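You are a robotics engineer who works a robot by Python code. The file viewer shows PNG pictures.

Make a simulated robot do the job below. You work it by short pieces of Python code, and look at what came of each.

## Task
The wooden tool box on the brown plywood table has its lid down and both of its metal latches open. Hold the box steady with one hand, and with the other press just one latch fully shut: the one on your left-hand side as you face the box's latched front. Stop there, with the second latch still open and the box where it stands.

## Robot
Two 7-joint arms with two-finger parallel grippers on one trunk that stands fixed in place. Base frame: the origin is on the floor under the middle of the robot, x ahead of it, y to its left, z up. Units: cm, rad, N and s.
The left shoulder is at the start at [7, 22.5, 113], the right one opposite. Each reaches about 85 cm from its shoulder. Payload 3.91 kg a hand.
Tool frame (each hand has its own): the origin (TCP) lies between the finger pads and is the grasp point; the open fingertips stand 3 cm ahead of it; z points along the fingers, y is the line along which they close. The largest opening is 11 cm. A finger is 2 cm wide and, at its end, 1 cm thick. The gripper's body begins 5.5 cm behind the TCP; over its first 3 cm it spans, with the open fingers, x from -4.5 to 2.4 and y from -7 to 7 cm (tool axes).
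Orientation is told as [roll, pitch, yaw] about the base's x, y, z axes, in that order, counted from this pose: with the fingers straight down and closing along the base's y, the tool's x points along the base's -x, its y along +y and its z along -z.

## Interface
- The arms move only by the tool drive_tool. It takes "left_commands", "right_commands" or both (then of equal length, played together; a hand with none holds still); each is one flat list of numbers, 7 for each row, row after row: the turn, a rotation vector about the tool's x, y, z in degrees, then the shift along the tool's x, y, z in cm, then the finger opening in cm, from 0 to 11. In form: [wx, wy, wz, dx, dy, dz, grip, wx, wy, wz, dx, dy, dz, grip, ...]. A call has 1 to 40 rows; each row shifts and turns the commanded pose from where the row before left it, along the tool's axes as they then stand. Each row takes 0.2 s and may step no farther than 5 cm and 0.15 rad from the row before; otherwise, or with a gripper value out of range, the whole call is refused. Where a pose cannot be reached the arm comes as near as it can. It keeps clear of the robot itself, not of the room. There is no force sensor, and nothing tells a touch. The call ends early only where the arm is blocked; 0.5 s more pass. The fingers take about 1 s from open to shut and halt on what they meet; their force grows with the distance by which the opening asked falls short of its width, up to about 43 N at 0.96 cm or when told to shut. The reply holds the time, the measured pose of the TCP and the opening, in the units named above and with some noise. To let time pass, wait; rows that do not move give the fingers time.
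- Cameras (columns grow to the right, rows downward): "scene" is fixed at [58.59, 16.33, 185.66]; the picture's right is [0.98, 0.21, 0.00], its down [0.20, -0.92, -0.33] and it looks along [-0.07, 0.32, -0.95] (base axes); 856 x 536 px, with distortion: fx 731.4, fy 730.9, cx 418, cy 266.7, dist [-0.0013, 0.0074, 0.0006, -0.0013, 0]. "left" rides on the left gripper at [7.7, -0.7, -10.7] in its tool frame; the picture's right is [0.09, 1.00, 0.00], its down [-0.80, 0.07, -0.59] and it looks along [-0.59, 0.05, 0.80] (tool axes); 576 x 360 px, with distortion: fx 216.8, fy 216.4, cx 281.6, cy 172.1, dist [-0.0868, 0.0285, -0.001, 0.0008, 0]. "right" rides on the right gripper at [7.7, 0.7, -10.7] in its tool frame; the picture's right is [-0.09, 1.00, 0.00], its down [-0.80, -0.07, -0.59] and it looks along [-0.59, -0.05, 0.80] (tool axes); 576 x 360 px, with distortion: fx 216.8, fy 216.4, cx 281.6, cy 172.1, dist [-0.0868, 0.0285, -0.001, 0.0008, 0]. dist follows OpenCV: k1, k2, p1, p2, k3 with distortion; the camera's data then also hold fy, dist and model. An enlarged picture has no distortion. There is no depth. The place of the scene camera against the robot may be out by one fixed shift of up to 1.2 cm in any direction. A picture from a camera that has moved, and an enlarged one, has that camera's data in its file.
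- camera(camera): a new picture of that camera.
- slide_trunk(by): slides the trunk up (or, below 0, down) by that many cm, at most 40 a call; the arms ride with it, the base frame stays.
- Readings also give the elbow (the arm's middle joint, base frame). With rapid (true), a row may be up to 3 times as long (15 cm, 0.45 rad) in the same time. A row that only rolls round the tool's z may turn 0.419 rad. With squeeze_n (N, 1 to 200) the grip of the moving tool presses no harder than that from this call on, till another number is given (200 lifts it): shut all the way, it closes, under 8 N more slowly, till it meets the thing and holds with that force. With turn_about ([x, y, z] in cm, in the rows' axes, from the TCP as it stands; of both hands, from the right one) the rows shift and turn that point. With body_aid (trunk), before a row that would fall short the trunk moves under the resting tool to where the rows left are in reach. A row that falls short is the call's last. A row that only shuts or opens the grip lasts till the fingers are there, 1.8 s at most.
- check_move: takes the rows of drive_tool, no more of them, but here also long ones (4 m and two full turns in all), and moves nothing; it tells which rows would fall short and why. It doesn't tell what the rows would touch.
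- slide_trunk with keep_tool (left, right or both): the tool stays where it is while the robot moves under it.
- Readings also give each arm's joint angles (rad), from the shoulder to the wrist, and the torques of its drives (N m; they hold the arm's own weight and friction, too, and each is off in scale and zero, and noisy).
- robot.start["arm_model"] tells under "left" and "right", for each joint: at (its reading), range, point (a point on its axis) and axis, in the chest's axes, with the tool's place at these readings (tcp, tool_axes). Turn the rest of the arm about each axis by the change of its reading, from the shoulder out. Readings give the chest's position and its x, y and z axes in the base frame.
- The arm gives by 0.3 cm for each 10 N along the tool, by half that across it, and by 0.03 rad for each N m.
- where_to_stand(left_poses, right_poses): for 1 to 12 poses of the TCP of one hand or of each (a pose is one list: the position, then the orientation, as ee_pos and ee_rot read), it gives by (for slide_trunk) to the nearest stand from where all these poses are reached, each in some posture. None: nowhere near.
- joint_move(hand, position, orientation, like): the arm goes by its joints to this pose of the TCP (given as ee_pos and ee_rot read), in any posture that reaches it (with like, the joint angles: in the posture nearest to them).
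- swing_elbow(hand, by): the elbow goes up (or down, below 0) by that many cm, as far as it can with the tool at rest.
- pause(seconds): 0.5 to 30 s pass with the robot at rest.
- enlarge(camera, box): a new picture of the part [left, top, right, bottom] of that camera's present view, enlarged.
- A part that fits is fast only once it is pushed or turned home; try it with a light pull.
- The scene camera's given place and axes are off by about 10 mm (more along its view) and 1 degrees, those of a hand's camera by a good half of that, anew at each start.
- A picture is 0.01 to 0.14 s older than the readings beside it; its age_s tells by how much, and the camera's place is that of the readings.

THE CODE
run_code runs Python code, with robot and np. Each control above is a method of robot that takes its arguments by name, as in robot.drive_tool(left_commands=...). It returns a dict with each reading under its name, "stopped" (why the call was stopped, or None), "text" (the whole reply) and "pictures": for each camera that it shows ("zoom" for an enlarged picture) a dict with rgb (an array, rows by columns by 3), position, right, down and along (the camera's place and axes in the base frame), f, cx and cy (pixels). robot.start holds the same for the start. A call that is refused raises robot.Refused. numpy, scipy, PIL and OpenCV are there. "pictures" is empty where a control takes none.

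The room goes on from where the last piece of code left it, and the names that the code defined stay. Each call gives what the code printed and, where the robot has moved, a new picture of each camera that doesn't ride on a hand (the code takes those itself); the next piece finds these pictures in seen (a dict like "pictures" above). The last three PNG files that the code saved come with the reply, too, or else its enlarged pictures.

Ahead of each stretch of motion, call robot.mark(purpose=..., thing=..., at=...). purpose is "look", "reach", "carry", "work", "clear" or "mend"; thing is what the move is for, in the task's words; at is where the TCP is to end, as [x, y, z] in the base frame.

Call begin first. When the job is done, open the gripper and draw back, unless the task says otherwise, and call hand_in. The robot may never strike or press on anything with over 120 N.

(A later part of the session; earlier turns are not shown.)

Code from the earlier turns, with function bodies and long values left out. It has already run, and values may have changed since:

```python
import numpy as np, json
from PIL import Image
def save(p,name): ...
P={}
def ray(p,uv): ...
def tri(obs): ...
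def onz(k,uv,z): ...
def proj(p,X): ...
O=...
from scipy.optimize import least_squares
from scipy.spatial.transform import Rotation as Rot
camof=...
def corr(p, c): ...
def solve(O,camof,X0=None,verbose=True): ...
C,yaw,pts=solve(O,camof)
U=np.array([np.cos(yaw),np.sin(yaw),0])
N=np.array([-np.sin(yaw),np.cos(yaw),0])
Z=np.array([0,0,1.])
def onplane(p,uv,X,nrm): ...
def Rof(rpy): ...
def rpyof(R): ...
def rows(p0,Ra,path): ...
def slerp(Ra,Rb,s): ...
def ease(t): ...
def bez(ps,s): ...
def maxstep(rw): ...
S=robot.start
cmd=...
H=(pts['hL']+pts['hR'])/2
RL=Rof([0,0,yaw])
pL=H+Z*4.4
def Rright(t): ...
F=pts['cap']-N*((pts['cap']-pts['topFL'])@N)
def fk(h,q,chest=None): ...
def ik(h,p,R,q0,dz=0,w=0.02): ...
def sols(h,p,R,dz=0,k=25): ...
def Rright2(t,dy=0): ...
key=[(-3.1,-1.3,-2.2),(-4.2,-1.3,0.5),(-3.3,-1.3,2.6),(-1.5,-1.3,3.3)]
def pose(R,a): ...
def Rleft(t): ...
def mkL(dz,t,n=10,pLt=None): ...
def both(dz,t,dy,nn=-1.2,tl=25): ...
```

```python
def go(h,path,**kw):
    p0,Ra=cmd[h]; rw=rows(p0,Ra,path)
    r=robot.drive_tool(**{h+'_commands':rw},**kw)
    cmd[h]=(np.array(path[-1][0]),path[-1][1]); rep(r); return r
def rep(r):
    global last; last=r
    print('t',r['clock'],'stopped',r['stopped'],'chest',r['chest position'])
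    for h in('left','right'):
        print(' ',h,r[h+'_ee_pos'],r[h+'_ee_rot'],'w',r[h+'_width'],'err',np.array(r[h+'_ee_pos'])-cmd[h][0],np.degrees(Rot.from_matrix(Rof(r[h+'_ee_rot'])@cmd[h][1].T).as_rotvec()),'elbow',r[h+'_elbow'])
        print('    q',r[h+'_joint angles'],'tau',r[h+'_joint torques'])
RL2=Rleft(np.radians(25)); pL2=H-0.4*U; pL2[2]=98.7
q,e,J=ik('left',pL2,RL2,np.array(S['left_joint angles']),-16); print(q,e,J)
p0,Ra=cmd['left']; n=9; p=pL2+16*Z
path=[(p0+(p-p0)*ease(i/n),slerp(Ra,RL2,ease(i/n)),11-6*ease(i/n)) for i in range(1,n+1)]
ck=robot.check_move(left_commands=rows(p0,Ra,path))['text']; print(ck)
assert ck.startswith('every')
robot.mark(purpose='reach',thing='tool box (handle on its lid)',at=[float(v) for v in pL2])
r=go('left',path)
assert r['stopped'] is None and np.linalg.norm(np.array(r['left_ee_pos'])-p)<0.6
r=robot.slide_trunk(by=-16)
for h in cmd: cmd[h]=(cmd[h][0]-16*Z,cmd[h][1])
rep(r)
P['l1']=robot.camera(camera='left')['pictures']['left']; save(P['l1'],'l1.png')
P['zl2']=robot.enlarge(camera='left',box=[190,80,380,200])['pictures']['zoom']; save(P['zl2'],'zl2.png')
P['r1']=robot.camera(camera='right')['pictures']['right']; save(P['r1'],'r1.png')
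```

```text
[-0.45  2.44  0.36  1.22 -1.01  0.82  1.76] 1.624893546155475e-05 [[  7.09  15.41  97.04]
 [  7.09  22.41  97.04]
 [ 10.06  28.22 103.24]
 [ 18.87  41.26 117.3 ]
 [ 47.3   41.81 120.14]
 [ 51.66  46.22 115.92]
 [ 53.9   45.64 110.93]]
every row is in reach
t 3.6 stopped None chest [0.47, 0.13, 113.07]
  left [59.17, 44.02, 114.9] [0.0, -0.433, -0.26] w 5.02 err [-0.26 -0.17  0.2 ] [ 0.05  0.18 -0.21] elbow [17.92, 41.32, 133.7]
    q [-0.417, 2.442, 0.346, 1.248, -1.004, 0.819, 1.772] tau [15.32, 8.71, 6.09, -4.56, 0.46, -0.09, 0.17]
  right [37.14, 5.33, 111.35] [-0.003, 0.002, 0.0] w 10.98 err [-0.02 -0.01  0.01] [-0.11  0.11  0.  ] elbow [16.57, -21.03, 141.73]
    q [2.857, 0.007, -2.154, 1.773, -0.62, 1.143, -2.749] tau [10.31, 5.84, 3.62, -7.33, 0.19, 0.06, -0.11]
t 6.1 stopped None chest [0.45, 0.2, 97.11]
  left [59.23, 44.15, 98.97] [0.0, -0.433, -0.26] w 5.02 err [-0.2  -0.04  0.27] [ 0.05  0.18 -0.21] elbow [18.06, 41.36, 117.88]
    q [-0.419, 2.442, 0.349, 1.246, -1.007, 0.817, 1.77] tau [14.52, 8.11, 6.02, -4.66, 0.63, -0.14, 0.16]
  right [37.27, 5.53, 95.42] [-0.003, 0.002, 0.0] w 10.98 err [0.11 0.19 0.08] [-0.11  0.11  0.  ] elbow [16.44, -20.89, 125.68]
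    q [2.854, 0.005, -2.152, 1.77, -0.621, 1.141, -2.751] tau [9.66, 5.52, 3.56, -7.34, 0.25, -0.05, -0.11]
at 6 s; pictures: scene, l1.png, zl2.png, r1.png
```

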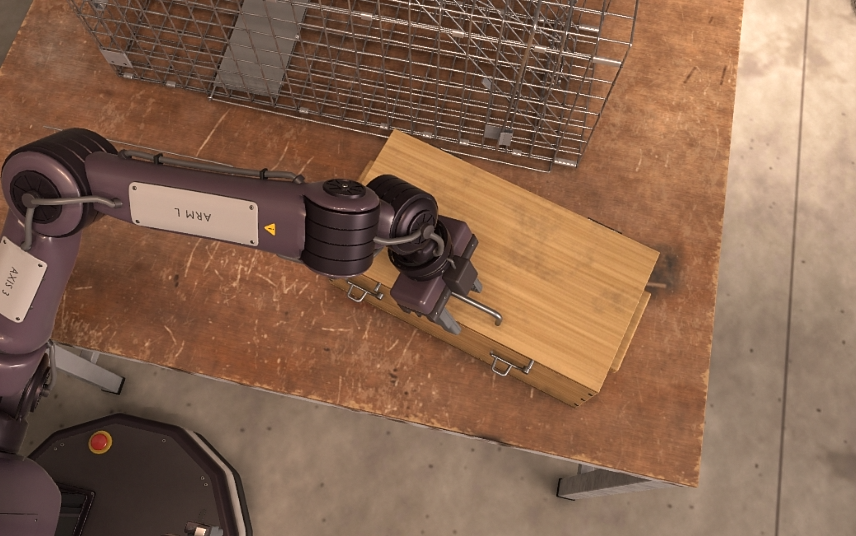

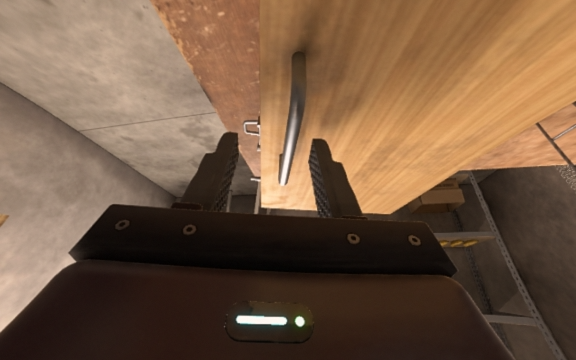

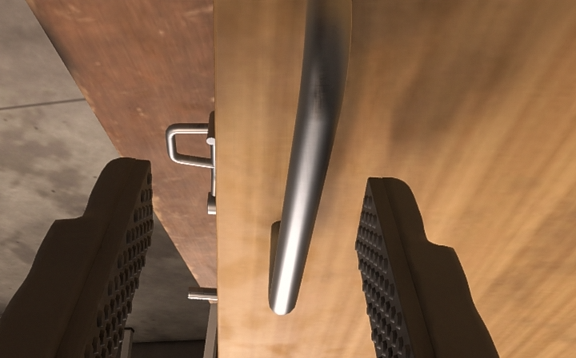

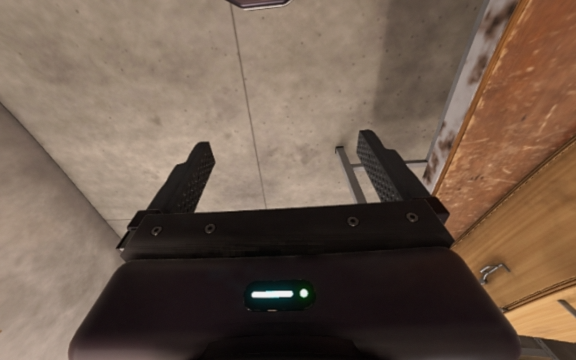

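```python
pl=np.array(last['left_ee_pos']); Rl=Rof(last['left_ee_rot'])
for nm,p in (('raw',P['zl2']),('corr',corr(P['zl2'],C['L']))):
    print(nm,[proj(p,pl+Rl@np.array([x,y,3])) for x in (1,0.75) for y in (-2.51,2.51)])
    print(' bar',[proj(p,H+U*a+Z*3.15) for a in (-3,0,3)])
    for uv in [(320,100),(306,180),(292,260)]:
        X=onz_=None
        o,d=ray(p,uv); X=o+d*(97.62-o[2])/d[2]; print('  ',uv,X,'tool',Rl.T@(X-pl))
P['zl3']=robot.enlarge(camera='left',box=[240,40,336,100])['pictures']['zoom']; save(P['zl3'],'zl3.png')
P['zl4']=robot.enlarge(camera='left',box=[225,112,337,190])['pictures']['zoom']; save(P['zl4'],'zl4.png')
P['zr2']=robot.enlarge(camera='right',box=[460,245,556,335])['pictures']['zoom']; save(P['zr2'],'zr2.png')
```

```text
raw [array([181.15, 152.39]), array([389.31, 169.4 ]), array([181.18, 161.92]), array([387.33, 178.61])]
 bar [array([300.7 , 142.85]), array([286.57, 229.27]), array([276.78, 289.09])]
   (320, 100) [55.86 45.34 97.62] tool [ 3.8   0.28 -0.27]
   (306, 180) [58.05 44.79 97.62] tool [1.75 0.31 0.68]
   (292, 260) [61.22 43.99 97.62] tool [-1.22  0.35  2.05]
corr [array([180.52, 150.6 ]), array([390.75, 166.99]), array([180.58, 160.27]), array([388.78, 176.33])]
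 bar [array([301.52, 138.94]), array([287.33, 227.57]), array([277.54, 288.75])]
   (320, 100) [55.98 45.31 97.62] tool [ 3.69  0.28 -0.22]
   (306, 180) [58.15 44.75 97.62] tool [1.66 0.31 0.72]
   (292, 260) [61.27 43.96 97.62] tool [-1.26  0.34  2.07]
at 6 s; pictures: zl3.png, zl4.png, zr2.png
```

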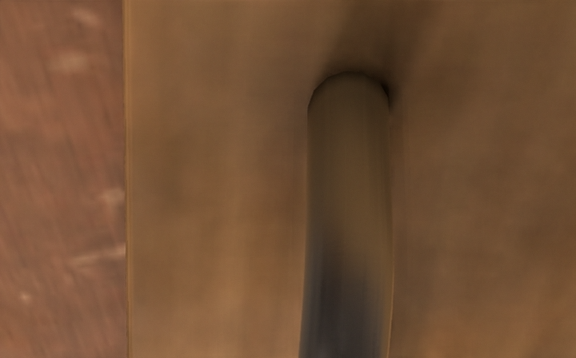

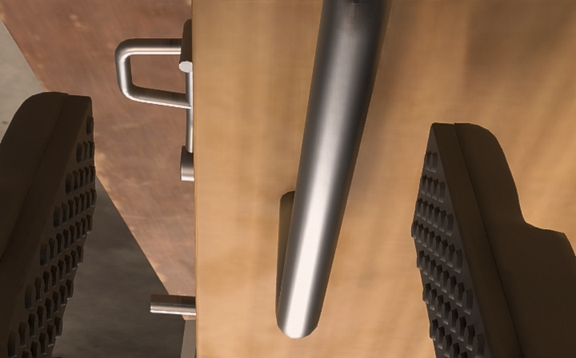

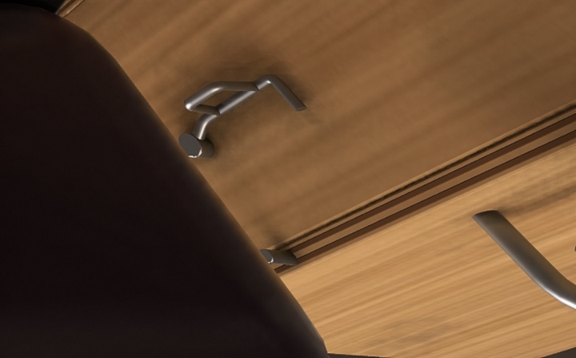

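```python
def multi(items,name):
    ims=[]
    for k,cam,box in items:
        P[k]=robot.enlarge(camera=cam,box=box)['pictures']['zoom']; ims.append(np.array(P[k]['rgb']).astype(np.uint8)); print(k,ims[-1].shape)
    return ims
ims=multi([('gl1','left',[108,195,204,255]),('gl2','left',[336,205,432,265]),('gr1','right',[136,195,232,255]),('gr2','right',[336,190,432,250]),('fr1','right',[150,125,246,185]),('fr2','right',[325,115,421,175])],'')
g=lambda a:(255*(a/255.)**0.6).astype(np.uint8)
Image.fromarray(g(np.vstack(ims[:2]))).save('a.png');Image.fromarray(g(np.vstack(ims[2:4]))).save('b.png');Image.fromarray(g(np.vstack(ims[4:]))).save('c.png')
```

```text
gl1 (358, 576, 3)
gl2 (358, 576, 3)
gr1 (358, 576, 3)
gr2 (358, 576, 3)
fr1 (358, 576, 3)
fr2 (358, 576, 3)
at 6 s; pictures: a.png, b.png, c.png
```

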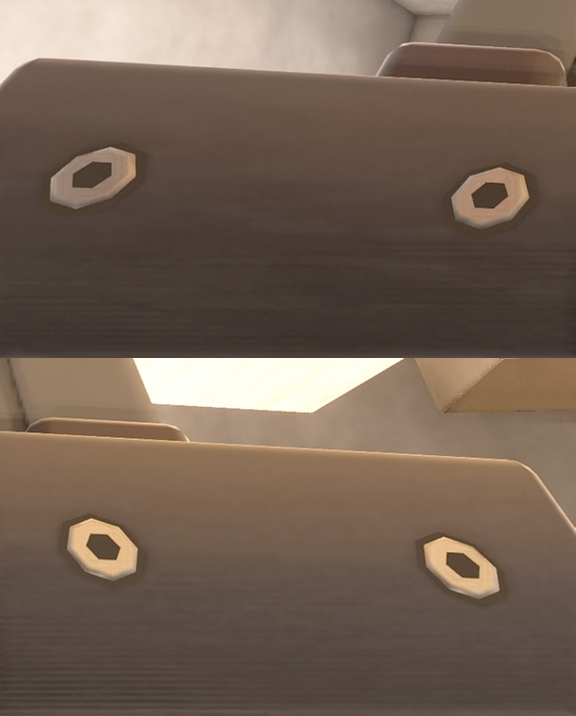

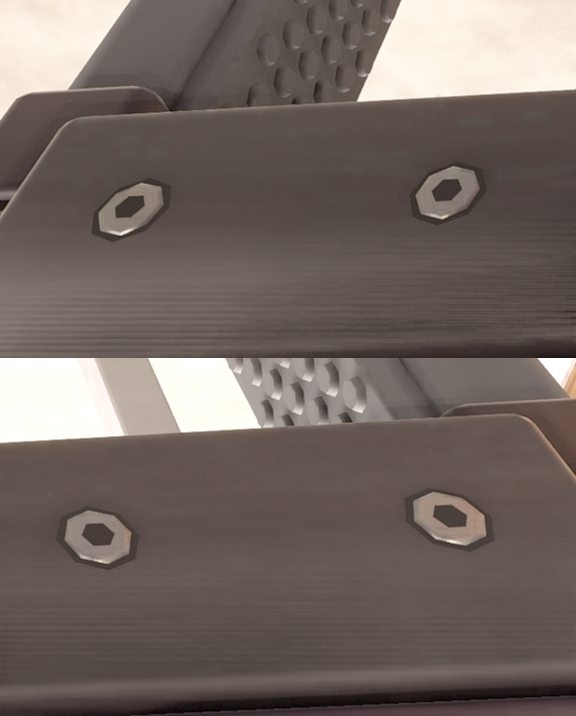

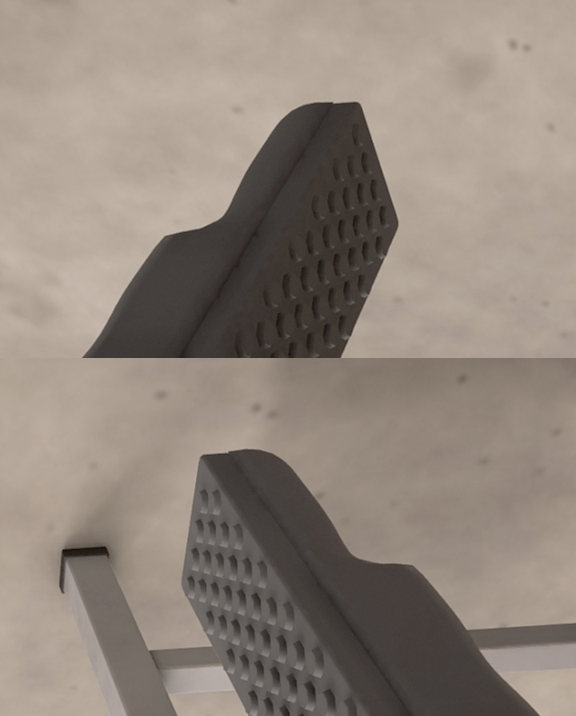

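```python
def rel(p,pos,rot):
    R=Rof(rot); return R.T@(np.array(p['position'])-pos), R.T@np.array([p['right'],p['down'],p['along']]).T
for k,h,rd in (('l0','left',S),('l1','left',last),('r0','right',S),('r1','right',last)):
    a,B=rel(P[k],np.array(rd[h+'_ee_pos']),rd[h+'_ee_rot']); print(k,np.round(a,3).tolist(),np.round(B.T,4).tolist())
NOM={}
for c,ks,h in (('L',('l0','l1'),'left'),('R',('r0','r1'),'right')):
    rr=[rel(P[k],np.array(rd[h+'_ee_pos']),rd[h+'_ee_rot']) for k,rd in zip(ks,(S,last))]
    NOM[c]=(np.mean([a for a,B in rr],0),Rot.from_matrix([B for a,B in rr]).mean().as_matrix())
def intool(k):
    q=dict(P[k]); a,B=NOM[camof[k]]; q['position']=a; q['right'],q['down'],q['along']=B.T; return q
camof.update({k:'L' for k in('l1','zl2','zl3','zl4','gl1','gl2')}); camof.update({k:'R' for k in('r1','zr2','gr1','gr2','fr1','fr2')})
SC=[('gl1',(92,176),-1,0),('gl1',(490,195),-1,1),('gl2',(103,189),1,1),('gl2',(462,207),1,0),('gr1',(130,207),-1,0),('gr1',(447,191),-1,1),('gr2',(98,176),1,1),('gr2',(450,158),1,0)]
FT=[('fr1',(359,102),1,-1,11.0),('fr1',(398,224),-1,-1,11.0),('fr2',(202,97),1,1,11.0),('fr2',(182,224),-1,1,11.0),('zl4',(90,97),1,-1,5.0),('zl4',(96,205),-1,-1,5.0),('zl4',(432,123),1,1,5.0),('zl4',(412,232),-1,1,5.0)]
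O['cap']=[('zl',(486,393)),('zl0',(247,240)),('zr0',(217,231)),('zr2',(189,145))]
O['cap']=[o for o in O['cap'] if o[0]!='zl0']; O['Rcap']=[('zr',(461,354))]
O['hL']+= [('zl3',(349,104)),('zr2',(486,215))]
O['tip']+=[('zr2',(301,107))]; O['pinend']+=[('zr2',(267,256))]; O['c2']+=[('zr2',(189,104))]
O['Rtip']+=[('zl4',(186,66))]; O['Rc1']+=[('zl4',(125,50))]; O['Rc2']+=[('zl4',(127,90))]
O['Rpinend']=[('zr',(485,325)),('zl4',(151,303))]
def solve2(O,verbose=True,init=None):
    names=list(O); views=sorted({tuple(P[k]['position']) for nm in O for k,_ in O[nm] if camof[k]!='S'})
    vid={v:i for i,v in enumerate(views)}; nb=26+3*len(names)
    def unpack(x):
        return {'S':x[0:6],'L':x[6:12],'R':x[12:18]},x[18],{n:x[26+3*i:29+3*i] for i,n in enumerate(names)}
    def cam(k,x,C):
        c=C[camof[k]].copy()
        if camof[k]!='S': i=vid[tuple(P[k]['position'])]; c=c+x[nb+6*i:nb+6*i+6]
        return corr(P[k],c)
    def res(x):
        C,yaw,pts=unpack(x); r=[]; g=x[19:26]; cache={}
        u=np.array([np.cos(yaw),np.sin(yaw),0]); n=np.array([-np.sin(yaw),np.cos(yaw),0])
        for nm in names:
            for k,uv in O[nm]:
                if k not in cache: cache[k]=cam(k,x,C)
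                p=cache[k]; sig=1.0 if k in('s0','l0','r0') else (1.5 if P[k]['f']<500 else 2.5)
                if camof[k]!='S': sig=max(sig,0.03*p['f']/((pts[nm]-p['position'])@p['along']))
                r+=list((proj(p,pts[nm])-uv)/sig)
        for k,uv,sg,j in SC: r+=list((proj(corr(intool(k),C[camof[k]]),[g[0],sg*g[2+j],g[1]])-uv)/2.5)
        for k,uv,sx,sy,w in FT: r+=list((proj(corr(intool(k),C[camof[k]]),[sx*g[4],sy*(w/2+g[5]),g[6]])-uv)/2.5)
        r+=[(g[0]-2.4)/0.3,(g[4]-1)/0.15,g[5]/0.1,(g[6]-3)/0.1]
        r+=list(C['S'][:3]/[0.8,0.8,1.2])+list(C['S'][3:]/0.012)
        for c in 'LR': r+=list(C[c][:3]/0.35)+list(C[c][3:]/0.007)
        r+=list((x[nb:].reshape(-1,6)/[.07,.07,.07,.002,.002,.002]).ravel())
        s=0.04
        for a in ['hR','topFL','topBL','topFR','topBR']: r.append((pts[a][2]-pts['hL'][2])/s)
        for a,b in [('tip','Rtip'),('cap','Rcap'),('c1','Rc1'),('c2','Rc2'),('pinbase','Rpinbase'),('pinend','Rpinend'),('botFL','botFR'),('hL','hR'),('topFL','topFR'),('topBL','topBR')]:
            r.append((pts[a]-pts[b])@n/s); r.append((pts[a]-pts[b])[2]/(s*(3 if a in('tip','c1','c2') else 1)))
        for a,b in [('topFL','topBL'),('topFR','topBR'),('topFL','botFL'),('topFR','botFR'),('pinend','pinbase')]:
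            r.append((pts[a]-pts[b])@u/(2*s))
        r.append((pts['pinend']-pts['pinbase'])[2]/s); r.append((pts['topFL']-pts['botFL'])@n/(2*s))
        return np.array(r)
    x0=[*C['S'],*C['L'],*C['R'],yaw,2.4,-6.5,4.5,2.5,1,0,3]
    for nm in names: x0+=list(pts[nm] if nm in pts else tri(O[nm])[0])
    x0+=[0]*(6*len(views))
    s=least_squares(res,np.array(x0,float),loss='soft_l1',x_scale='jac',max_nfev=40)
    C2,y2,p2=unpack(s.x)
    print('cost',s.cost,'yaw',np.degrees(y2),'grip',s.x[19:26])
    for c in C2: print(c,C2[c][:3],np.degrees(C2[c][3:]))
    u=np.array([np.cos(y2),np.sin(y2),0]); n=np.array([-np.sin(y2),np.cos(y2),0])
    for nm in names:
        d=p2[nm]-p2['cap']
        print(nm,p2[nm],'box',np.array([d@u,(p2[nm]-p2['topFL'])@n,d[2]]),[(k,np.round(proj(cam(k,s.x,C2),p2[nm])-uv).tolist()) for k,uv in O[nm]])
    g=s.x[19:26]
    print([np.round(proj(corr(intool(k),C2[camof[k]]),[g[0],sg*g[2+j],g[1]])-uv).tolist() for k,uv,sg,j in SC])
    print([np.round(proj(corr(intool(k),C2[camof[k]]),[sx*g[4],sy*(w/2+g[5]),g[6]])-uv).tolist() for k,uv,sx,sy,w in FT])
    return C2,y2,p2
C,yaw,pts=solve2(O)
H=(pts['hL']+pts['hR'])/2
for uv in [(320,100),(306,180),(292,260)]:
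    o,d=ray(corr(P['zl2'],C['L']),uv); X=o+d*(H[2]+3.15-o[2])/d[2]; print(X,'tool',Rl.T@(X-pl))
print(Rl.T@(H+3.15*Z-pl))
```

```text
l0 [7.699, -0.752, -10.765] [[0.0886, 0.9961, 0.0006], [-0.803, 0.0718, -0.5916], [-0.5894, 0.052, 0.8062]]
l1 [7.741, -0.785, -10.772] [[0.0888, 0.996, 0.0009], [-0.8003, 0.0719, -0.5952], [-0.5931, 0.0522, 0.8035]]
r0 [7.45, 0.749, -10.801] [[-0.0872, 0.9962, 0.0004], [-0.801, -0.0698, -0.5946], [-0.5923, -0.0522, 0.8041]]
r1 [7.672, 0.548, -10.746] [[-0.0879, 0.9961, -0.0006], [-0.8006, -0.0711, -0.5949], [-0.5926, -0.0519, 0.8039]]
cost 570.3372775240797 yaw -14.765508883847593 grip [ 2.38 -6.49  4.45  2.44  0.94  0.03  2.85]
S [ 1.17 -0.12  2.66] [ 0.26  0.21 -0.52]
L [ 0.57 -0.01  0.31] [0.31 0.01 0.27]
R [-0.19 -0.16 -0.72] [-0.16  0.26 -0.35]
tip [43.93 45.65 90.34] box [-5.05 -0.56  0.61] [('zl', [0.0, 2.0]), ('zl0', [-1.0, 1.0]), ('zr0', [-0.0, 1.0]), ('zr2', [23.0, -14.0])]
cap [48.73 44.06 89.74] box [ 0.   -0.88  0.  ] [('zl', [-1.0, 0.0]), ('zr0', [3.0, 5.0]), ('zr2', [-8.0, -3.0])]
pinend [48.57 43.76 93.96] box [-0.08 -1.21  4.22] [('zl', [-0.0, 1.0]), ('zl0', [-2.0, 0.0]), ('zr0', [-0.0, -0.0]), ('zr2', [9.0, 1.0])]
pinbase [48.85 44.89 93.98] box [-0.1  -0.05  4.24] [('zl', [-0.0, -0.0]), ('zl0', [-0.0, -1.0]), ('zr0', [-3.0, -0.0])]
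c1 [44.59 43.72 88.93] box [-3.92 -2.26 -0.8 ] [('zl', [0.0, 2.0]), ('zl0', [1.0, -0.0]), ('zr0', [1.0, 0.0])]
c2 [46.2  43.32 89.02] box [-2.26 -2.25 -0.71] [('zl', [3.0, 2.0]), ('zl0', [-2.0, 2.0]), ('zr0', [1.0, -1.0]), ('zr2', [6.0, -15.0])]
b1 [44.69 45.39 89.07] box [-4.25 -0.62 -0.67] [('zl', [1.0, 0.0]), ('zl0', [-0.0, -1.0]), ('zr0', [1.0, 0.0])]
b2 [46.79 44.85 89.04] box [-2.08 -0.61 -0.69] [('zl', [-0.0, -1.0]), ('zl0', [-0.0, -1.0]), ('zr0', [-1.0, 2.0])]
botFL [40.38 47.15 81.47] box [-8.87 -0.02 -8.27] [('zl', [-0.0, -6.0]), ('zl1', [-1.0, 0.0]), ('zr1', [-1.0, 1.0])]
topFL [40.37 47.18 94.42] box [-8.88  0.    4.68] [('zl', [-2.0, -0.0]), ('zl0', [-0.0, 3.0])]
topBL [45.54 66.81 94.42] box [-8.89 20.3   4.69] [('s0', [1.0, 1.0]), ('zl1', [1.0, 0.0])]
topFR [78.17 37.22 94.42] box [30.21  0.    4.69] [('s0', [1.0, 1.0])]
hL [55.09 45.46 94.42] box [5.79 2.09 4.69] [('zh', [-1.0, -3.0]), ('zlh', [-1.0, 0.0]), ('zrh', [-1.0, -2.0]), ('zl3', [-1.0, -0.0]), ('zr2', [-289.0, 128.0])]
hR [64.58 42.93 94.42] box [15.61  2.06  4.68] [('zh', [1.0, -3.0]), ('zlh', [-1.0, 1.0]), ('zrh', [-0.0, -2.0])]
Rtip [64.77 40.16 90.33] box [16.5  -0.57  0.6 ] [('zr', [-0.0, 0.0]), ('zlh', [1.0, -0.0]), ('zl4', [0.0, 0.0])]
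Rcap [69.53 38.58 89.73] box [21.51 -0.88 -0.  ] [('zr', [0.0, -0.0])]
Rc1 [65.48 38.22 88.94] box [17.68 -2.26 -0.8 ] [('zr', [1.0, -0.0]), ('zlh', [2.0, 0.0]), ('zl4', [-2.0, -1.0])]
Rc2 [66.98 37.84 89.  ] box [19.23 -2.24 -0.73] [('zr', [-1.0, 1.0]), ('zlh', [-0.0, -2.0]), ('zl4', [1.0, 2.0])]
Rpinbase [69.69 39.38 93.98] box [21.46 -0.06  4.24] [('zr', [1.0, -1.0])]
topBR [83.36 56.85 94.42] box [30.22 20.31  4.69] [('s0', [-1.0, 1.0]), ('zr1', [1.0, 0.0])]
botFR [78.18 37.2  81.47] box [30.22 -0.01 -8.27] [('s0', [-2.0, 2.0])]
Rpinend [69.41 38.26 93.96] box [21.48 -1.22  4.22] [('zr', [0.0, -0.0]), ('zl4', [1.0, 0.0])]
[[1.0, -1.0], [-0.0, 0.0], [-0.0, 1.0], [1.0, 2.0], [-0.0, -0.0], [1.0, -1.0], [1.0, 0.0], [-0.0, -0.0]]
[[-4.0, -0.0], [-4.0, -0.0], [-0.0, 1.0], [0.0, 4.0], [3.0, -1.0], [1.0, -1.0], [-1.0, -1.0], [-1.0, -6.0]]
[56.02 45.89 97.57] tool [ 3.81  0.85 -0.22]
[58.14 45.34 97.57] tool [1.82 0.87 0.7 ]
[61.2  44.56 97.57] tool [-1.05  0.9   2.03]
[0.07 0.2  1.51]
at 6 s; pictures: none, as the robot has not moved
```

```python
for k in O: O[k]=[o for o in O[k] if o[0]!='zr2']
O['Rcap']+=[('zr2',(189,145))]; O['hR']+=[('zr2',(486,215))]; O['Rtip']+=[('zr2',(301,107))]; O['Rpinend']+=[('zr2',(267,256))]; O['Rc2']+=[('zr2',(189,104))]
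import inspect
_ls=least_squares
def least_squares_lin(f,x0,**kw):
    kw.pop('max_nfev',None); kw['loss']='linear'; return _ls(f,x0,**kw)
least_squares=least_squares_lin
C,yaw,pts=solve2(O)
least_squares=_ls
H=(pts['hL']+pts['hR'])/2
for uv in [(320,100),(306,180),(292,260)]:
    o,d=ray(corr(P['zl2'],C['L']),uv); X=o+d*(H[2]+3.15-o[2])/d[2]; print(X,'tool',Rl.T@(X-pl))
print(Rl.T@(H+3.15*Z-pl))
```

```text
cost 29.619953981340238 yaw -14.725156095406597 grip [ 2.35 -6.38  4.56  2.5   0.96  0.08  3.  ]
S [ 1.19 -0.5   1.23] [ 0.26  0.4  -0.56]
L [ 0.55 -0.09  0.25] [0.36 0.17 0.28]
R [-0.15 -0.27 -0.79] [-0.32  0.02 -0.25]
tip [43.93 46.3  89.57] box [-5.13 -0.56  0.84] [('zl', [0.0, 2.0]), ('zl0', [1.0, 0.0]), ('zr0', [1.0, -0.0])]
cap [48.82 44.75 88.73] box [ 0.   -0.82  0.  ] [('zl', [-1.0, 0.0]), ('zr0', [-1.0, 1.0])]
pinend [48.67 44.35 93.34] box [-0.05 -1.25  4.61] [('zl', [-0.0, 1.0]), ('zl0', [-1.0, 0.0]), ('zr0', [1.0, 0.0])]
pinbase [48.95 45.5  93.35] box [-0.06 -0.06  4.62] [('zl', [-0.0, 0.0]), ('zl0', [0.0, -1.0]), ('zr0', [-1.0, 1.0])]
c1 [44.62 44.32 88.16] box [-3.95 -2.31 -0.57] [('zl', [0.0, 2.0]), ('zl0', [1.0, -0.0]), ('zr0', [1.0, -0.0])]
c2 [46.24 43.92 88.22] box [-2.29 -2.28 -0.51] [('zl', [2.0, 1.0]), ('zl0', [-1.0, 1.0]), ('zr0', [1.0, -3.0])]
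b1 [44.72 46.03 88.29] box [-4.3  -0.63 -0.44] [('zl', [1.0, 1.0]), ('zl0', [0.0, -1.0]), ('zr0', [1.0, -0.0])]
b2 [46.87 45.48 88.26] box [-2.08 -0.62 -0.47] [('zl', [-0.0, -1.0]), ('zl0', [0.0, -1.0]), ('zr0', [-1.0, 1.0])]
botFL [40.32 47.83 80.39] box [-9.01 -0.   -8.34] [('zl', [-0.0, -4.0]), ('zl1', [-1.0, 0.0]), ('zr1', [-1.0, 0.0])]
topFL [40.28 47.84 93.75] box [-9.04  0.    5.02] [('zl', [-1.0, 1.0]), ('zl0', [2.0, 3.0])]
topBL [45.57 68.01 93.75] box [-9.06 20.85  5.02] [('s0', [1.0, 0.0]), ('zl1', [1.0, -0.0])]
topFR [79.01 37.67 93.75] box [31.    0.    5.02] [('s0', [1.0, 1.0])]
hL [55.35 46.09 93.75] box [5.97 2.13 5.02] [('zh', [-1.0, -2.0]), ('zlh', [-1.0, -0.0]), ('zrh', [-2.0, -1.0]), ('zl3', [-2.0, 1.0])]
hR [65.05 43.52 93.76] box [16.01  2.11  5.03] [('zh', [1.0, -3.0]), ('zlh', [-1.0, 1.0]), ('zrh', [-1.0, -1.0]), ('zr2', [-1.0, -1.0])]
Rtip [65.27 40.68 89.55] box [16.94 -0.58  0.82] [('zr', [0.0, 0.0]), ('zlh', [0.0, 0.0]), ('zl4', [1.0, -1.0]), ('zr2', [1.0, 1.0])]
Rcap [70.18 39.13 88.73] box [22.08 -0.83 -0.  ] [('zr', [0.0, -1.0]), ('zr2', [0.0, -0.0])]
Rc1 [65.99 38.7  88.15] box [18.14 -2.31 -0.58] [('zr', [1.0, -1.0]), ('zlh', [1.0, 1.0]), ('zl4', [-1.0, -1.0])]
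Rc2 [67.54 38.32 88.17] box [19.74 -2.28 -0.56] [('zr', [-0.0, 1.0]), ('zlh', [-1.0, -1.0]), ('zl4', [2.0, 0.0]), ('zr2', [1.0, 1.0])]
Rpinbase [70.29 39.88 93.34] box [22.   -0.08  4.62] [('zr', [1.0, -1.0])]
topBR [84.33 57.83 93.75] box [31.01 20.85  5.02] [('s0', [-1.0, 1.0]), ('zr1', [1.0, 1.0])]
botFR [79.06 37.68 80.4 ] box [31.04  0.02 -8.33] [('s0', [-2.0, 2.0])]
Rpinend [70.01 38.73 93.34] box [22.02 -1.26  4.61] [('zr', [0.0, -1.0]), ('zl4', [0.0, -0.0]), ('zr2', [-0.0, 0.0])]
[[0.0, -1.0], [0.0, 1.0], [0.0, 0.0], [0.0, 1.0], [0.0, 0.0], [0.0, -1.0], [0.0, 0.0], [0.0, -1.0]]
[[-1.0, -0.0], [-0.0, -0.0], [-0.0, -1.0], [1.0, 3.0], [1.0, 0.0], [-1.0, 1.0], [-1.0, 0.0], [-1.0, -4.0]]
[56.54 45.84 96.9 ] tool [3.62 0.94 0.6 ]
[58.83 45.26 96.9 ] tool [1.47 0.97 1.59]
[62.13 44.42 96.9 ] tool [-1.61  1.01  3.02]
[0.17 0.88 2.2 ]
at 6 s; pictures: none, as the robot has not moved
```

```python
U=np.array([np.cos(yaw),np.sin(yaw),0]); N=np.array([-np.sin(yaw),np.cos(yaw),0])
F=pts['cap']-N*((pts['cap']-pts['topFL'])@N); print('F',F)
print('bar',onplane(corr(P['zrh'],C['R']),(300,236),pts['hL'],N),onplane(corr(P['zh'],C['S']),(430,246),pts['hL'],N))
cmd['right']=(np.array([37.2,5.45,95.4]),cmd['right'][1])
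def chkR(t,dy,nn=-1.3,dz=0):
    R=Rright2(np.radians(t),np.radians(dy))
    tip=lambda u,n,z: F+u*U+n*N+z*Z-3*R[:,2]-Z*dz
    p0,Ra=cmd['right']; pR=tip(-3.1,-6,-2.2); n=22
    path=[(bez([p0,p0+np.array([1,8,0]),pR-N*9+Z*1,pR],ease(i/n)),slerp(Ra,R,ease(i/n)),0) for i in range(1,n+1)]
    path+=[(tip(*a),R,0) for a in [(-3.1,-3,-2.2),(-3.1,nn,-2.2),(-4.2,nn,0.5),(-3.3,nn,2.6),(-1.3,nn,3.3),(-3.1,nn,-2.2),(-3.1,nn+.7,-2.2),(-3.1,nn+1.4,-2.2),(-3.1,nn+2.1,-2.2),(-3.1,nn+2.8,-2.2)]]
    return robot.check_move(right_commands=rows(p0,Ra,path))['text']
for t in (8,12,15):
    for dy in (-8,0,5):
        print(t,dy,chkR(t,dy)[:150])
R=Rright2(np.radians(12),0)
q,e,J=ik('right',F-3.1*U-1.3*N-2.2*Z-3*R[:,2],R,np.array([1.5,-0.3,-1.5,1,-0.3,0,-1.9]),-16);print(q,e,J)
```

```text
F [49.03 45.55 88.73]
bar [60.3  44.79 97.13] [60.35 44.78 96.84]
8 -8 right hand would fall short: row 30, 31, 32 (row 30: the arm would meet the robot's body; short by 0.5 cm and 0.0 rad; no clear posture reaches the la
8 0 right hand would fall short: row 31, 32 (row 31: the arm would meet the robot's body; short by 0.5 cm and 0.0 rad; no clear posture reaches the last p
8 5 right hand would fall short: row 31, 32 (row 31: the arm would meet the robot's body; short by 0.5 cm and 0.0 rad; no clear posture reaches the last p
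12 -8 right hand would fall short: row 30, 31, 32 (row 30: the arm would meet the robot's body; short by 0.9 cm and 0.0 rad; no clear posture reaches the la
12 0 right hand would fall short: row 31, 32 (row 31: the arm would meet the robot's body; short by 0.7 cm and 0.0 rad; no clear posture reaches the last p
12 5 right hand would fall short: row 31, 32 (row 31: the arm would meet the robot's body; short by 0.7 cm and 0.0 rad; no clear posture reaches the last p
15 -8 right hand would fall short: row 29, 30, 31, 32 (row 29: the arm would meet the robot's body; short by 0.5 cm and 0.0 rad; no clear posture reaches th
15 0 right hand would fall short: row 30, 31, 32 (row 30: the arm would meet the robot's body; short by 0.5 cm and 0.0 rad; no clear posture reaches the la
15 5 right hand would fall short: row 30, 31, 32 (row 30: the arm would meet the robot's body; short by 0.4 cm and 0.0 rad; no clear posture reaches the la
[ 1.36 -0.32 -1.48  1.14 -0.23 -0.19 -1.79] 1.0130247827778128e-05 [[  7.09 -15.59  97.04]
 [  7.09 -22.59  97.04]
 [ 15.42 -19.72  95.21]
 [ 34.28 -11.14  91.27]
 [ 39.73  16.88  92.34]
 [ 40.23  24.26  91.1 ]
 [ 41.6   29.47  89.96]]
at 6 s; pictures: scene
```

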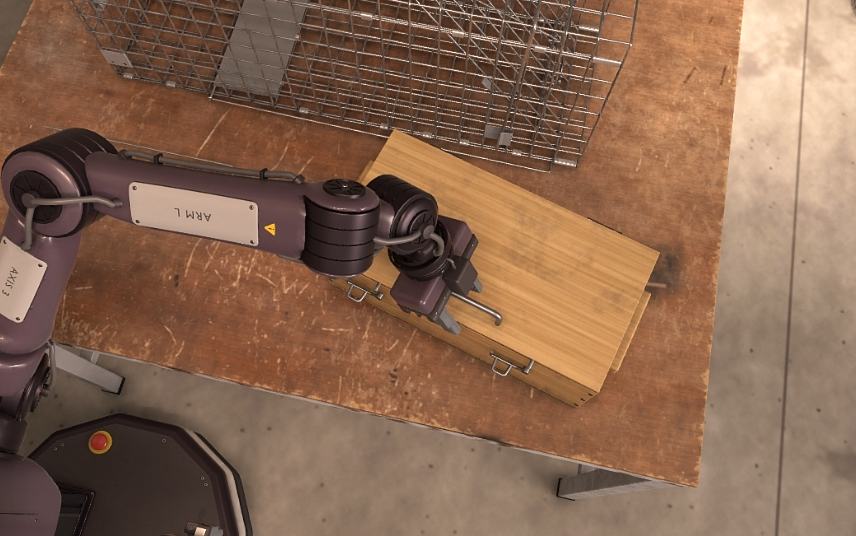

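```python
p0,Ra=cmd['left']
d=Ra@np.array([0,0.92,1.1])
robot.mark(purpose='reach',thing='tool box (hold it steady by the handle on its lid)',at=[float(v) for v in pl+d-0.3*Z])
path=[(p0+0.5*d,Ra,4),(p0+d,Ra,3),(p0+d,Ra,0),(p0+d,Ra,0),(p0+d-0.15*Z,Ra,0),(p0+d-0.3*Z,Ra,0)]
r=go('left',path)
P['l2']=robot.camera(camera='left')['pictures']['left']; save(P['l2'],'l2.png')
P['zl5']=robot.enlarge(camera='left',box=[190,80,380,200])['pictures']['zoom']; save(P['zl5'],'zl5.png')
P['zs2']=robot.enlarge(camera='scene',box=[310,240,430,320])['pictures']['zoom']; save(P['zs2'],'zs2.png')
```

```text
t 7.9 stopped None chest [0.43, 0.15, 97.12]
  left [59.78, 44.91, 97.92] [-0.001, -0.437, -0.26] w 0.76 err [-0.33 -0.05  0.52] [-0.06 -0.02 -0.24] elbow [18.75, 41.28, 117.36]
    q [-0.454, 2.431, 0.347, 1.222, -0.979, 0.81, 1.763] tau [12.2, 7.44, 4.33, -3.68, 0.21, -0.16, 0.09]
  right [37.26, 5.49, 95.38] [-0.003, 0.002, 0.0] w 10.98 err [ 0.06  0.04 -0.02] [-0.11  0.11  0.  ] elbow [16.44, -20.89, 125.68]
    q [2.852, 0.005, -2.154, 1.772, -0.621, 1.14, -2.751] tau [9.75, 5.23, 3.57, -7.67, 0.18, 0.03, -0.09]
at 8 s; pictures: scene, l2.png, zl5.png, zs2.png
```

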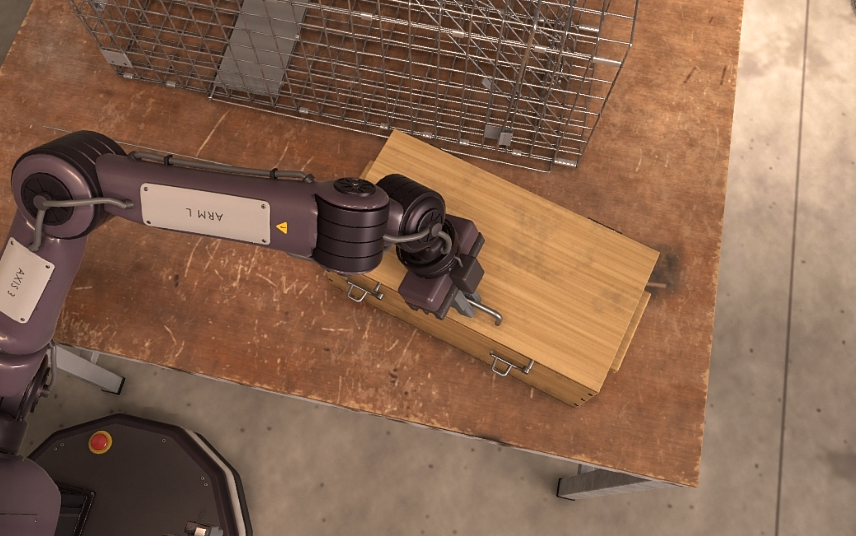

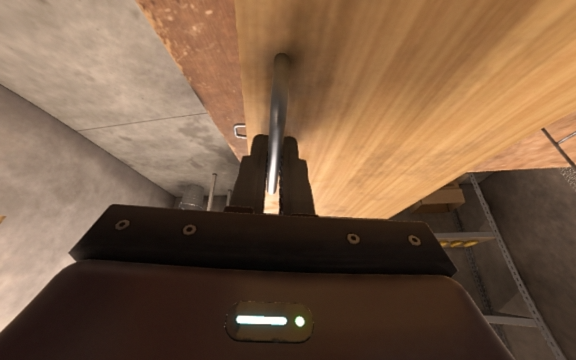

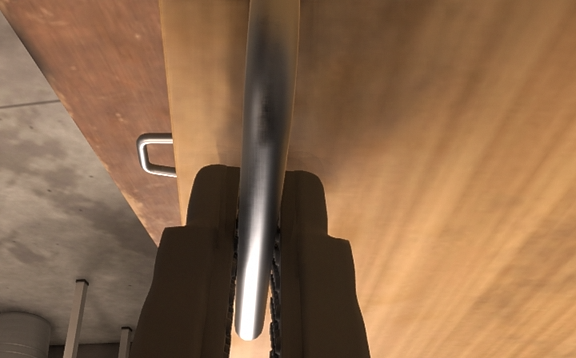

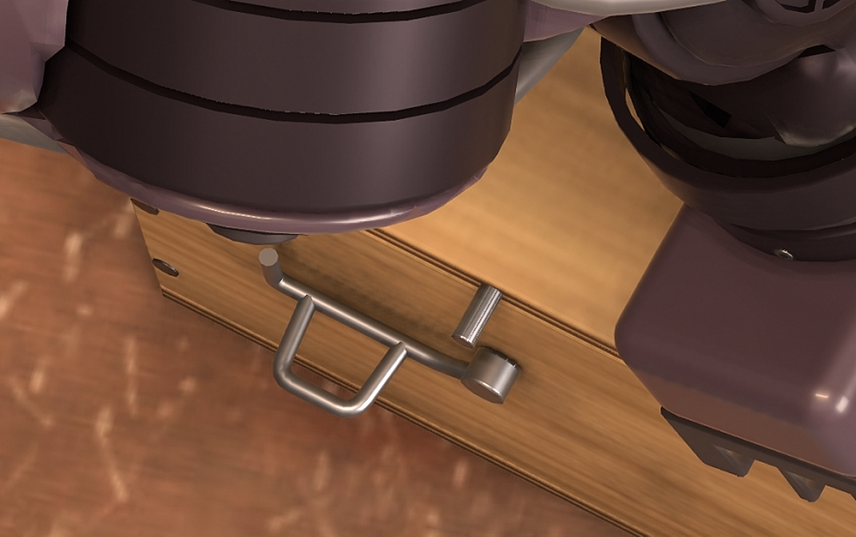

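```python
RR=Rright2(np.radians(12),0)
tip=lambda u,n,z: F+u*U+n*N+z*Z-3*RR[:,2]
p0,Ra=cmd['right']; pR=tip(-3.1,-4.8,-2.0); n=22
path=[(bez([p0,p0+np.array([1,8,0]),pR-N*9+Z*2,pR],ease(i/n)),slerp(Ra,RR,ease(i/n/0.95)),float(11*(1-ease(i/n/0.6)))) for i in range(1,n+1)]
rw=rows(p0,Ra,path); print(maxstep(rw))
# clearance of the hand's corners over the table
lo=[]
for p,R,gp in path:
    cs=[p+R@np.array(c) for c in [(x,y,z) for x in(-4.5,2.4) for y in(-7,7) for z in(-5.5,-8.5)]+[(x,y*(gp/2+1),3) for x in(-1,1) for y in(-1,1)]]
    lo.append(round(min([c[2] for c in cs if c[1]>25]+[99]),1))
print(lo)
ck=robot.check_move(right_commands=rw)['text']; print(ck)
assert ck.startswith('every') and min(lo)>83 and maxstep(rw)[1]<0.15
robot.mark(purpose='reach',thing='left latch',at=[float(v) for v in pR])
r=go('right',path)
P['r2']=robot.camera(camera='right')['pictures']['right']; save(P['r2'],'r2.png')
P['zr3']=robot.enlarge(camera='right',box=[200,50,400,175])['pictures']['zoom']; save(P['zr3'],'zr3.png')
P['zs3']=robot.enlarge(camera='scene',box=[300,250,430,337])['pictures']['zoom']; save(P['zs3'],'zs3.png')
```

```text
(22, np.float64(0.15441435871632522), np.float64(2.7110985465650304))
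[99, 99, 99, 99, 99, 99, 99, 99, 99, 99, np.float64(91.2), np.float64(88.5), np.float64(88.0), np.float64(87.5), np.float64(87.0), np.float64(85.5), np.float64(85.0), np.float64(84.6), np.float64(84.4), np.float64(84.2), np.float64(84.1), np.float64(84.1)]
every row is in reach
Traceback (most recent call last):
  File "code19", line 14, in <module>
    assert ck.startswith('every') and min(lo)>83 and maxstep(rw)[1]<0.15
           ^^^^^^^^^^^^^^^^^^^^^^^^^^^^^^^^^^^^^^^^^^^^^^^^^^^^^^^^^^^^^
AssertionError
at 8 s; pictures: scene
```

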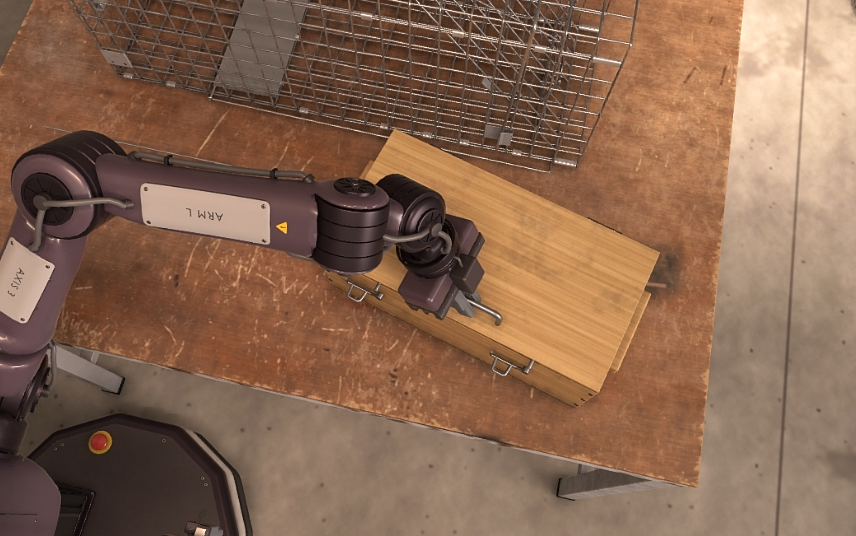

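```python
n=24
path=[(bez([p0,p0+np.array([1,8,0]),pR-N*9+Z*2,pR],ease(i/n)),slerp(Ra,RR,ease(i/n/0.95)),float(11*(1-ease(i/n/0.6)))) for i in range(1,n+1)]
rw=rows(p0,Ra,path); print(maxstep(rw))
ck=robot.check_move(right_commands=rw)['text']; print(ck)
assert ck.startswith('every') and maxstep(rw)[1]<0.15
robot.mark(purpose='reach',thing='left latch',at=[float(v) for v in pR])
r=go('right',path)
P['r2']=robot.camera(camera='right')['pictures']['right']; save(P['r2'],'r2.png')
P['zr3']=robot.enlarge(camera='right',box=[200,50,400,175])['pictures']['zoom']; save(P['zr3'],'zr3.png')
P['zs3']=robot.enlarge(camera='scene',box=[300,250,430,337])['pictures']['zoom']; save(P['zs3'],'zs3.png')
```

```text
(24, np.float64(0.14155610440298624), np.float64(2.486381814220925))
every row is in reach
t 13.6 stopped None chest [0.48, 0.2, 97.11]
  left [59.78, 44.91, 97.92] [0.001, -0.439, -0.26] w 0.76 err [-0.33 -0.05  0.52] [ 0.01 -0.16 -0.19] elbow [18.83, 41.59, 117.11]
    q [-0.45, 2.429, 0.349, 1.227, -0.981, 0.805, 1.765] tau [12.26, 7.75, 4.16, -3.99, 0.18, -0.31, 0.09]
  right [43.88, 38.83, 87.42] [0.006, 1.358, -1.819] w 0.0 err [-0.19 -0.02  0.07] [-0.2  -0.02  0.17] elbow [36.03, -15.04, 96.15]
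    q [1.545, -0.185, -1.676, 1.365, -0.11, -0.23, -1.531] tau [16.56, -0.94, 11.98, 0.3, 1.94, -0.04, -0.02]
at 14 s; pictures: scene, r2.png, zr3.png, zs3.png
```

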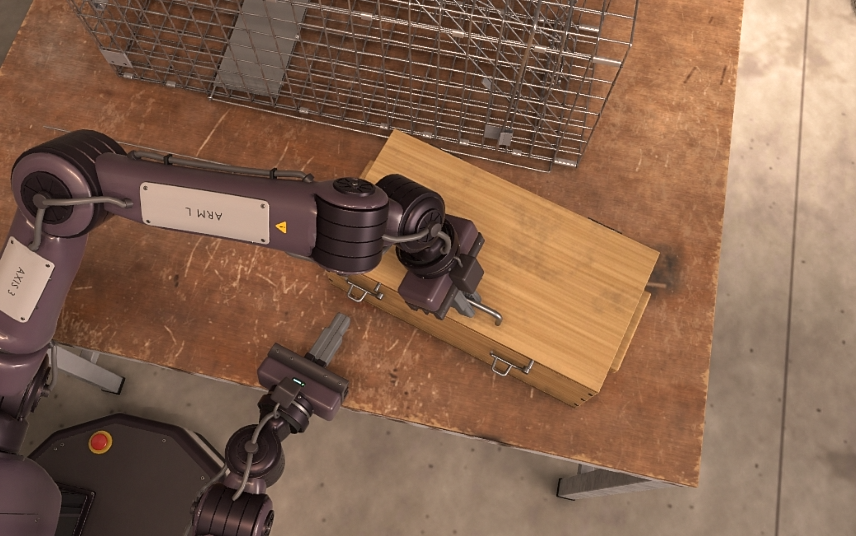

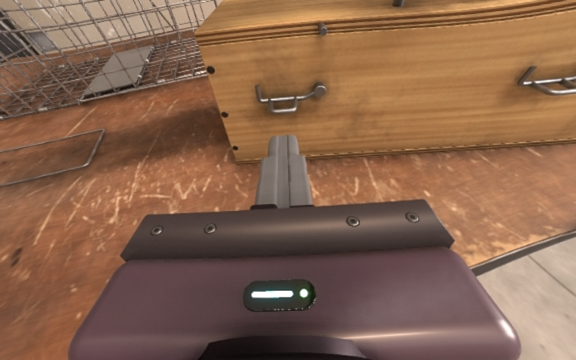

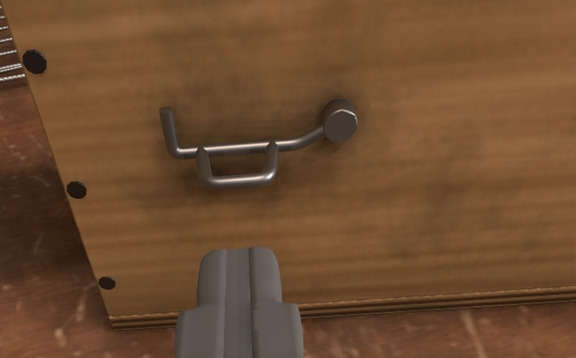

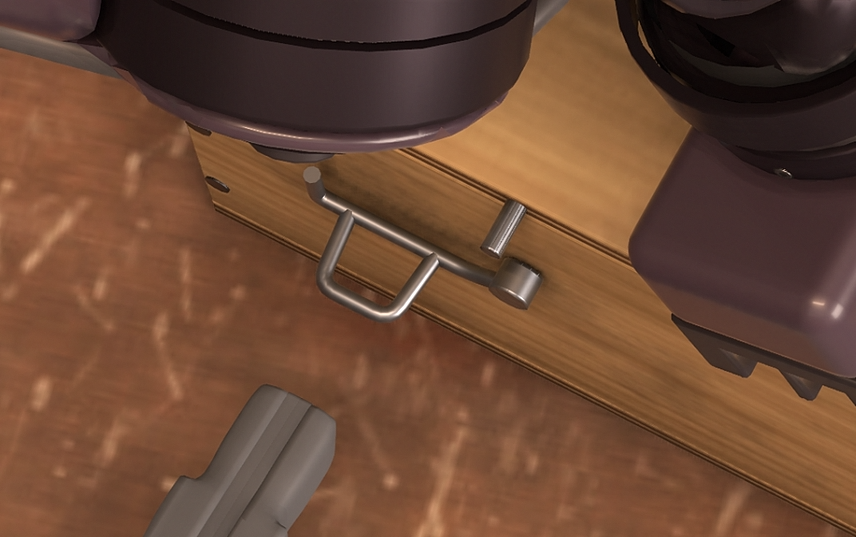

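```python
P['zr4']=robot.enlarge(camera='right',box=[290,5,386,65])['pictures']['zoom']; save(P['zr4'],'zr4.png')
P['zr5']=robot.enlarge(camera='right',box=[243,72,339,132])['pictures']['zoom']; save(P['zr5'],'zr5.png')
camof.update({k:'R' for k in('r2','zr3','zr4','zr5')}); camof.update({'zs3':'S','zs2':'S'})
for k in ('zr4','zr5'):
    p=corr(P[k],C['R']); print(k,{nm:np.round(proj(p,pts[nm])).tolist() for nm in('tip','cap','c1','c2','b1','b2','pinend','pinbase')})
pr=np.array(last['right_ee_pos']); Rr=Rof(last['right_ee_rot'])
print([proj(corr(P['zs3'],C['S']),pr+Rr@np.array([0.96,y,3])) for y in(-0.4,0,0.4)])
print([proj(corr(P['zr3'],C['R']),pr+Rr@np.array([0.96,y,3])) for y in(-0.4,0,0.4)])
```

```text
zr4 {'tip': [-167.0, 494.0], 'cap': [175.0, 527.0], 'c1': [-80.0, 635.0], 'c2': [31.0, 622.0], 'b1': [-101.0, 569.0], 'b2': [39.0, 558.0], 'pinend': [196.0, 190.0], 'pinbase': [181.0, 158.0]}
zr5 {'tip': [82.0, 107.0], 'cap': [453.0, 142.0], 'c1': [176.0, 260.0], 'c2': [296.0, 246.0], 'b1': [153.0, 188.0], 'b2': [305.0, 177.0], 'pinend': [475.0, -223.0], 'pinbase': [459.0, -257.0]}
[array([284.97, 386.03]), array([300.67, 394.  ]), array([316.38, 401.98])]
[array([217.89, 256.88]), array([232.73, 255.76]), array([247.6 , 254.64])]
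at 14 s; pictures: zr4.png, zr5.png
```

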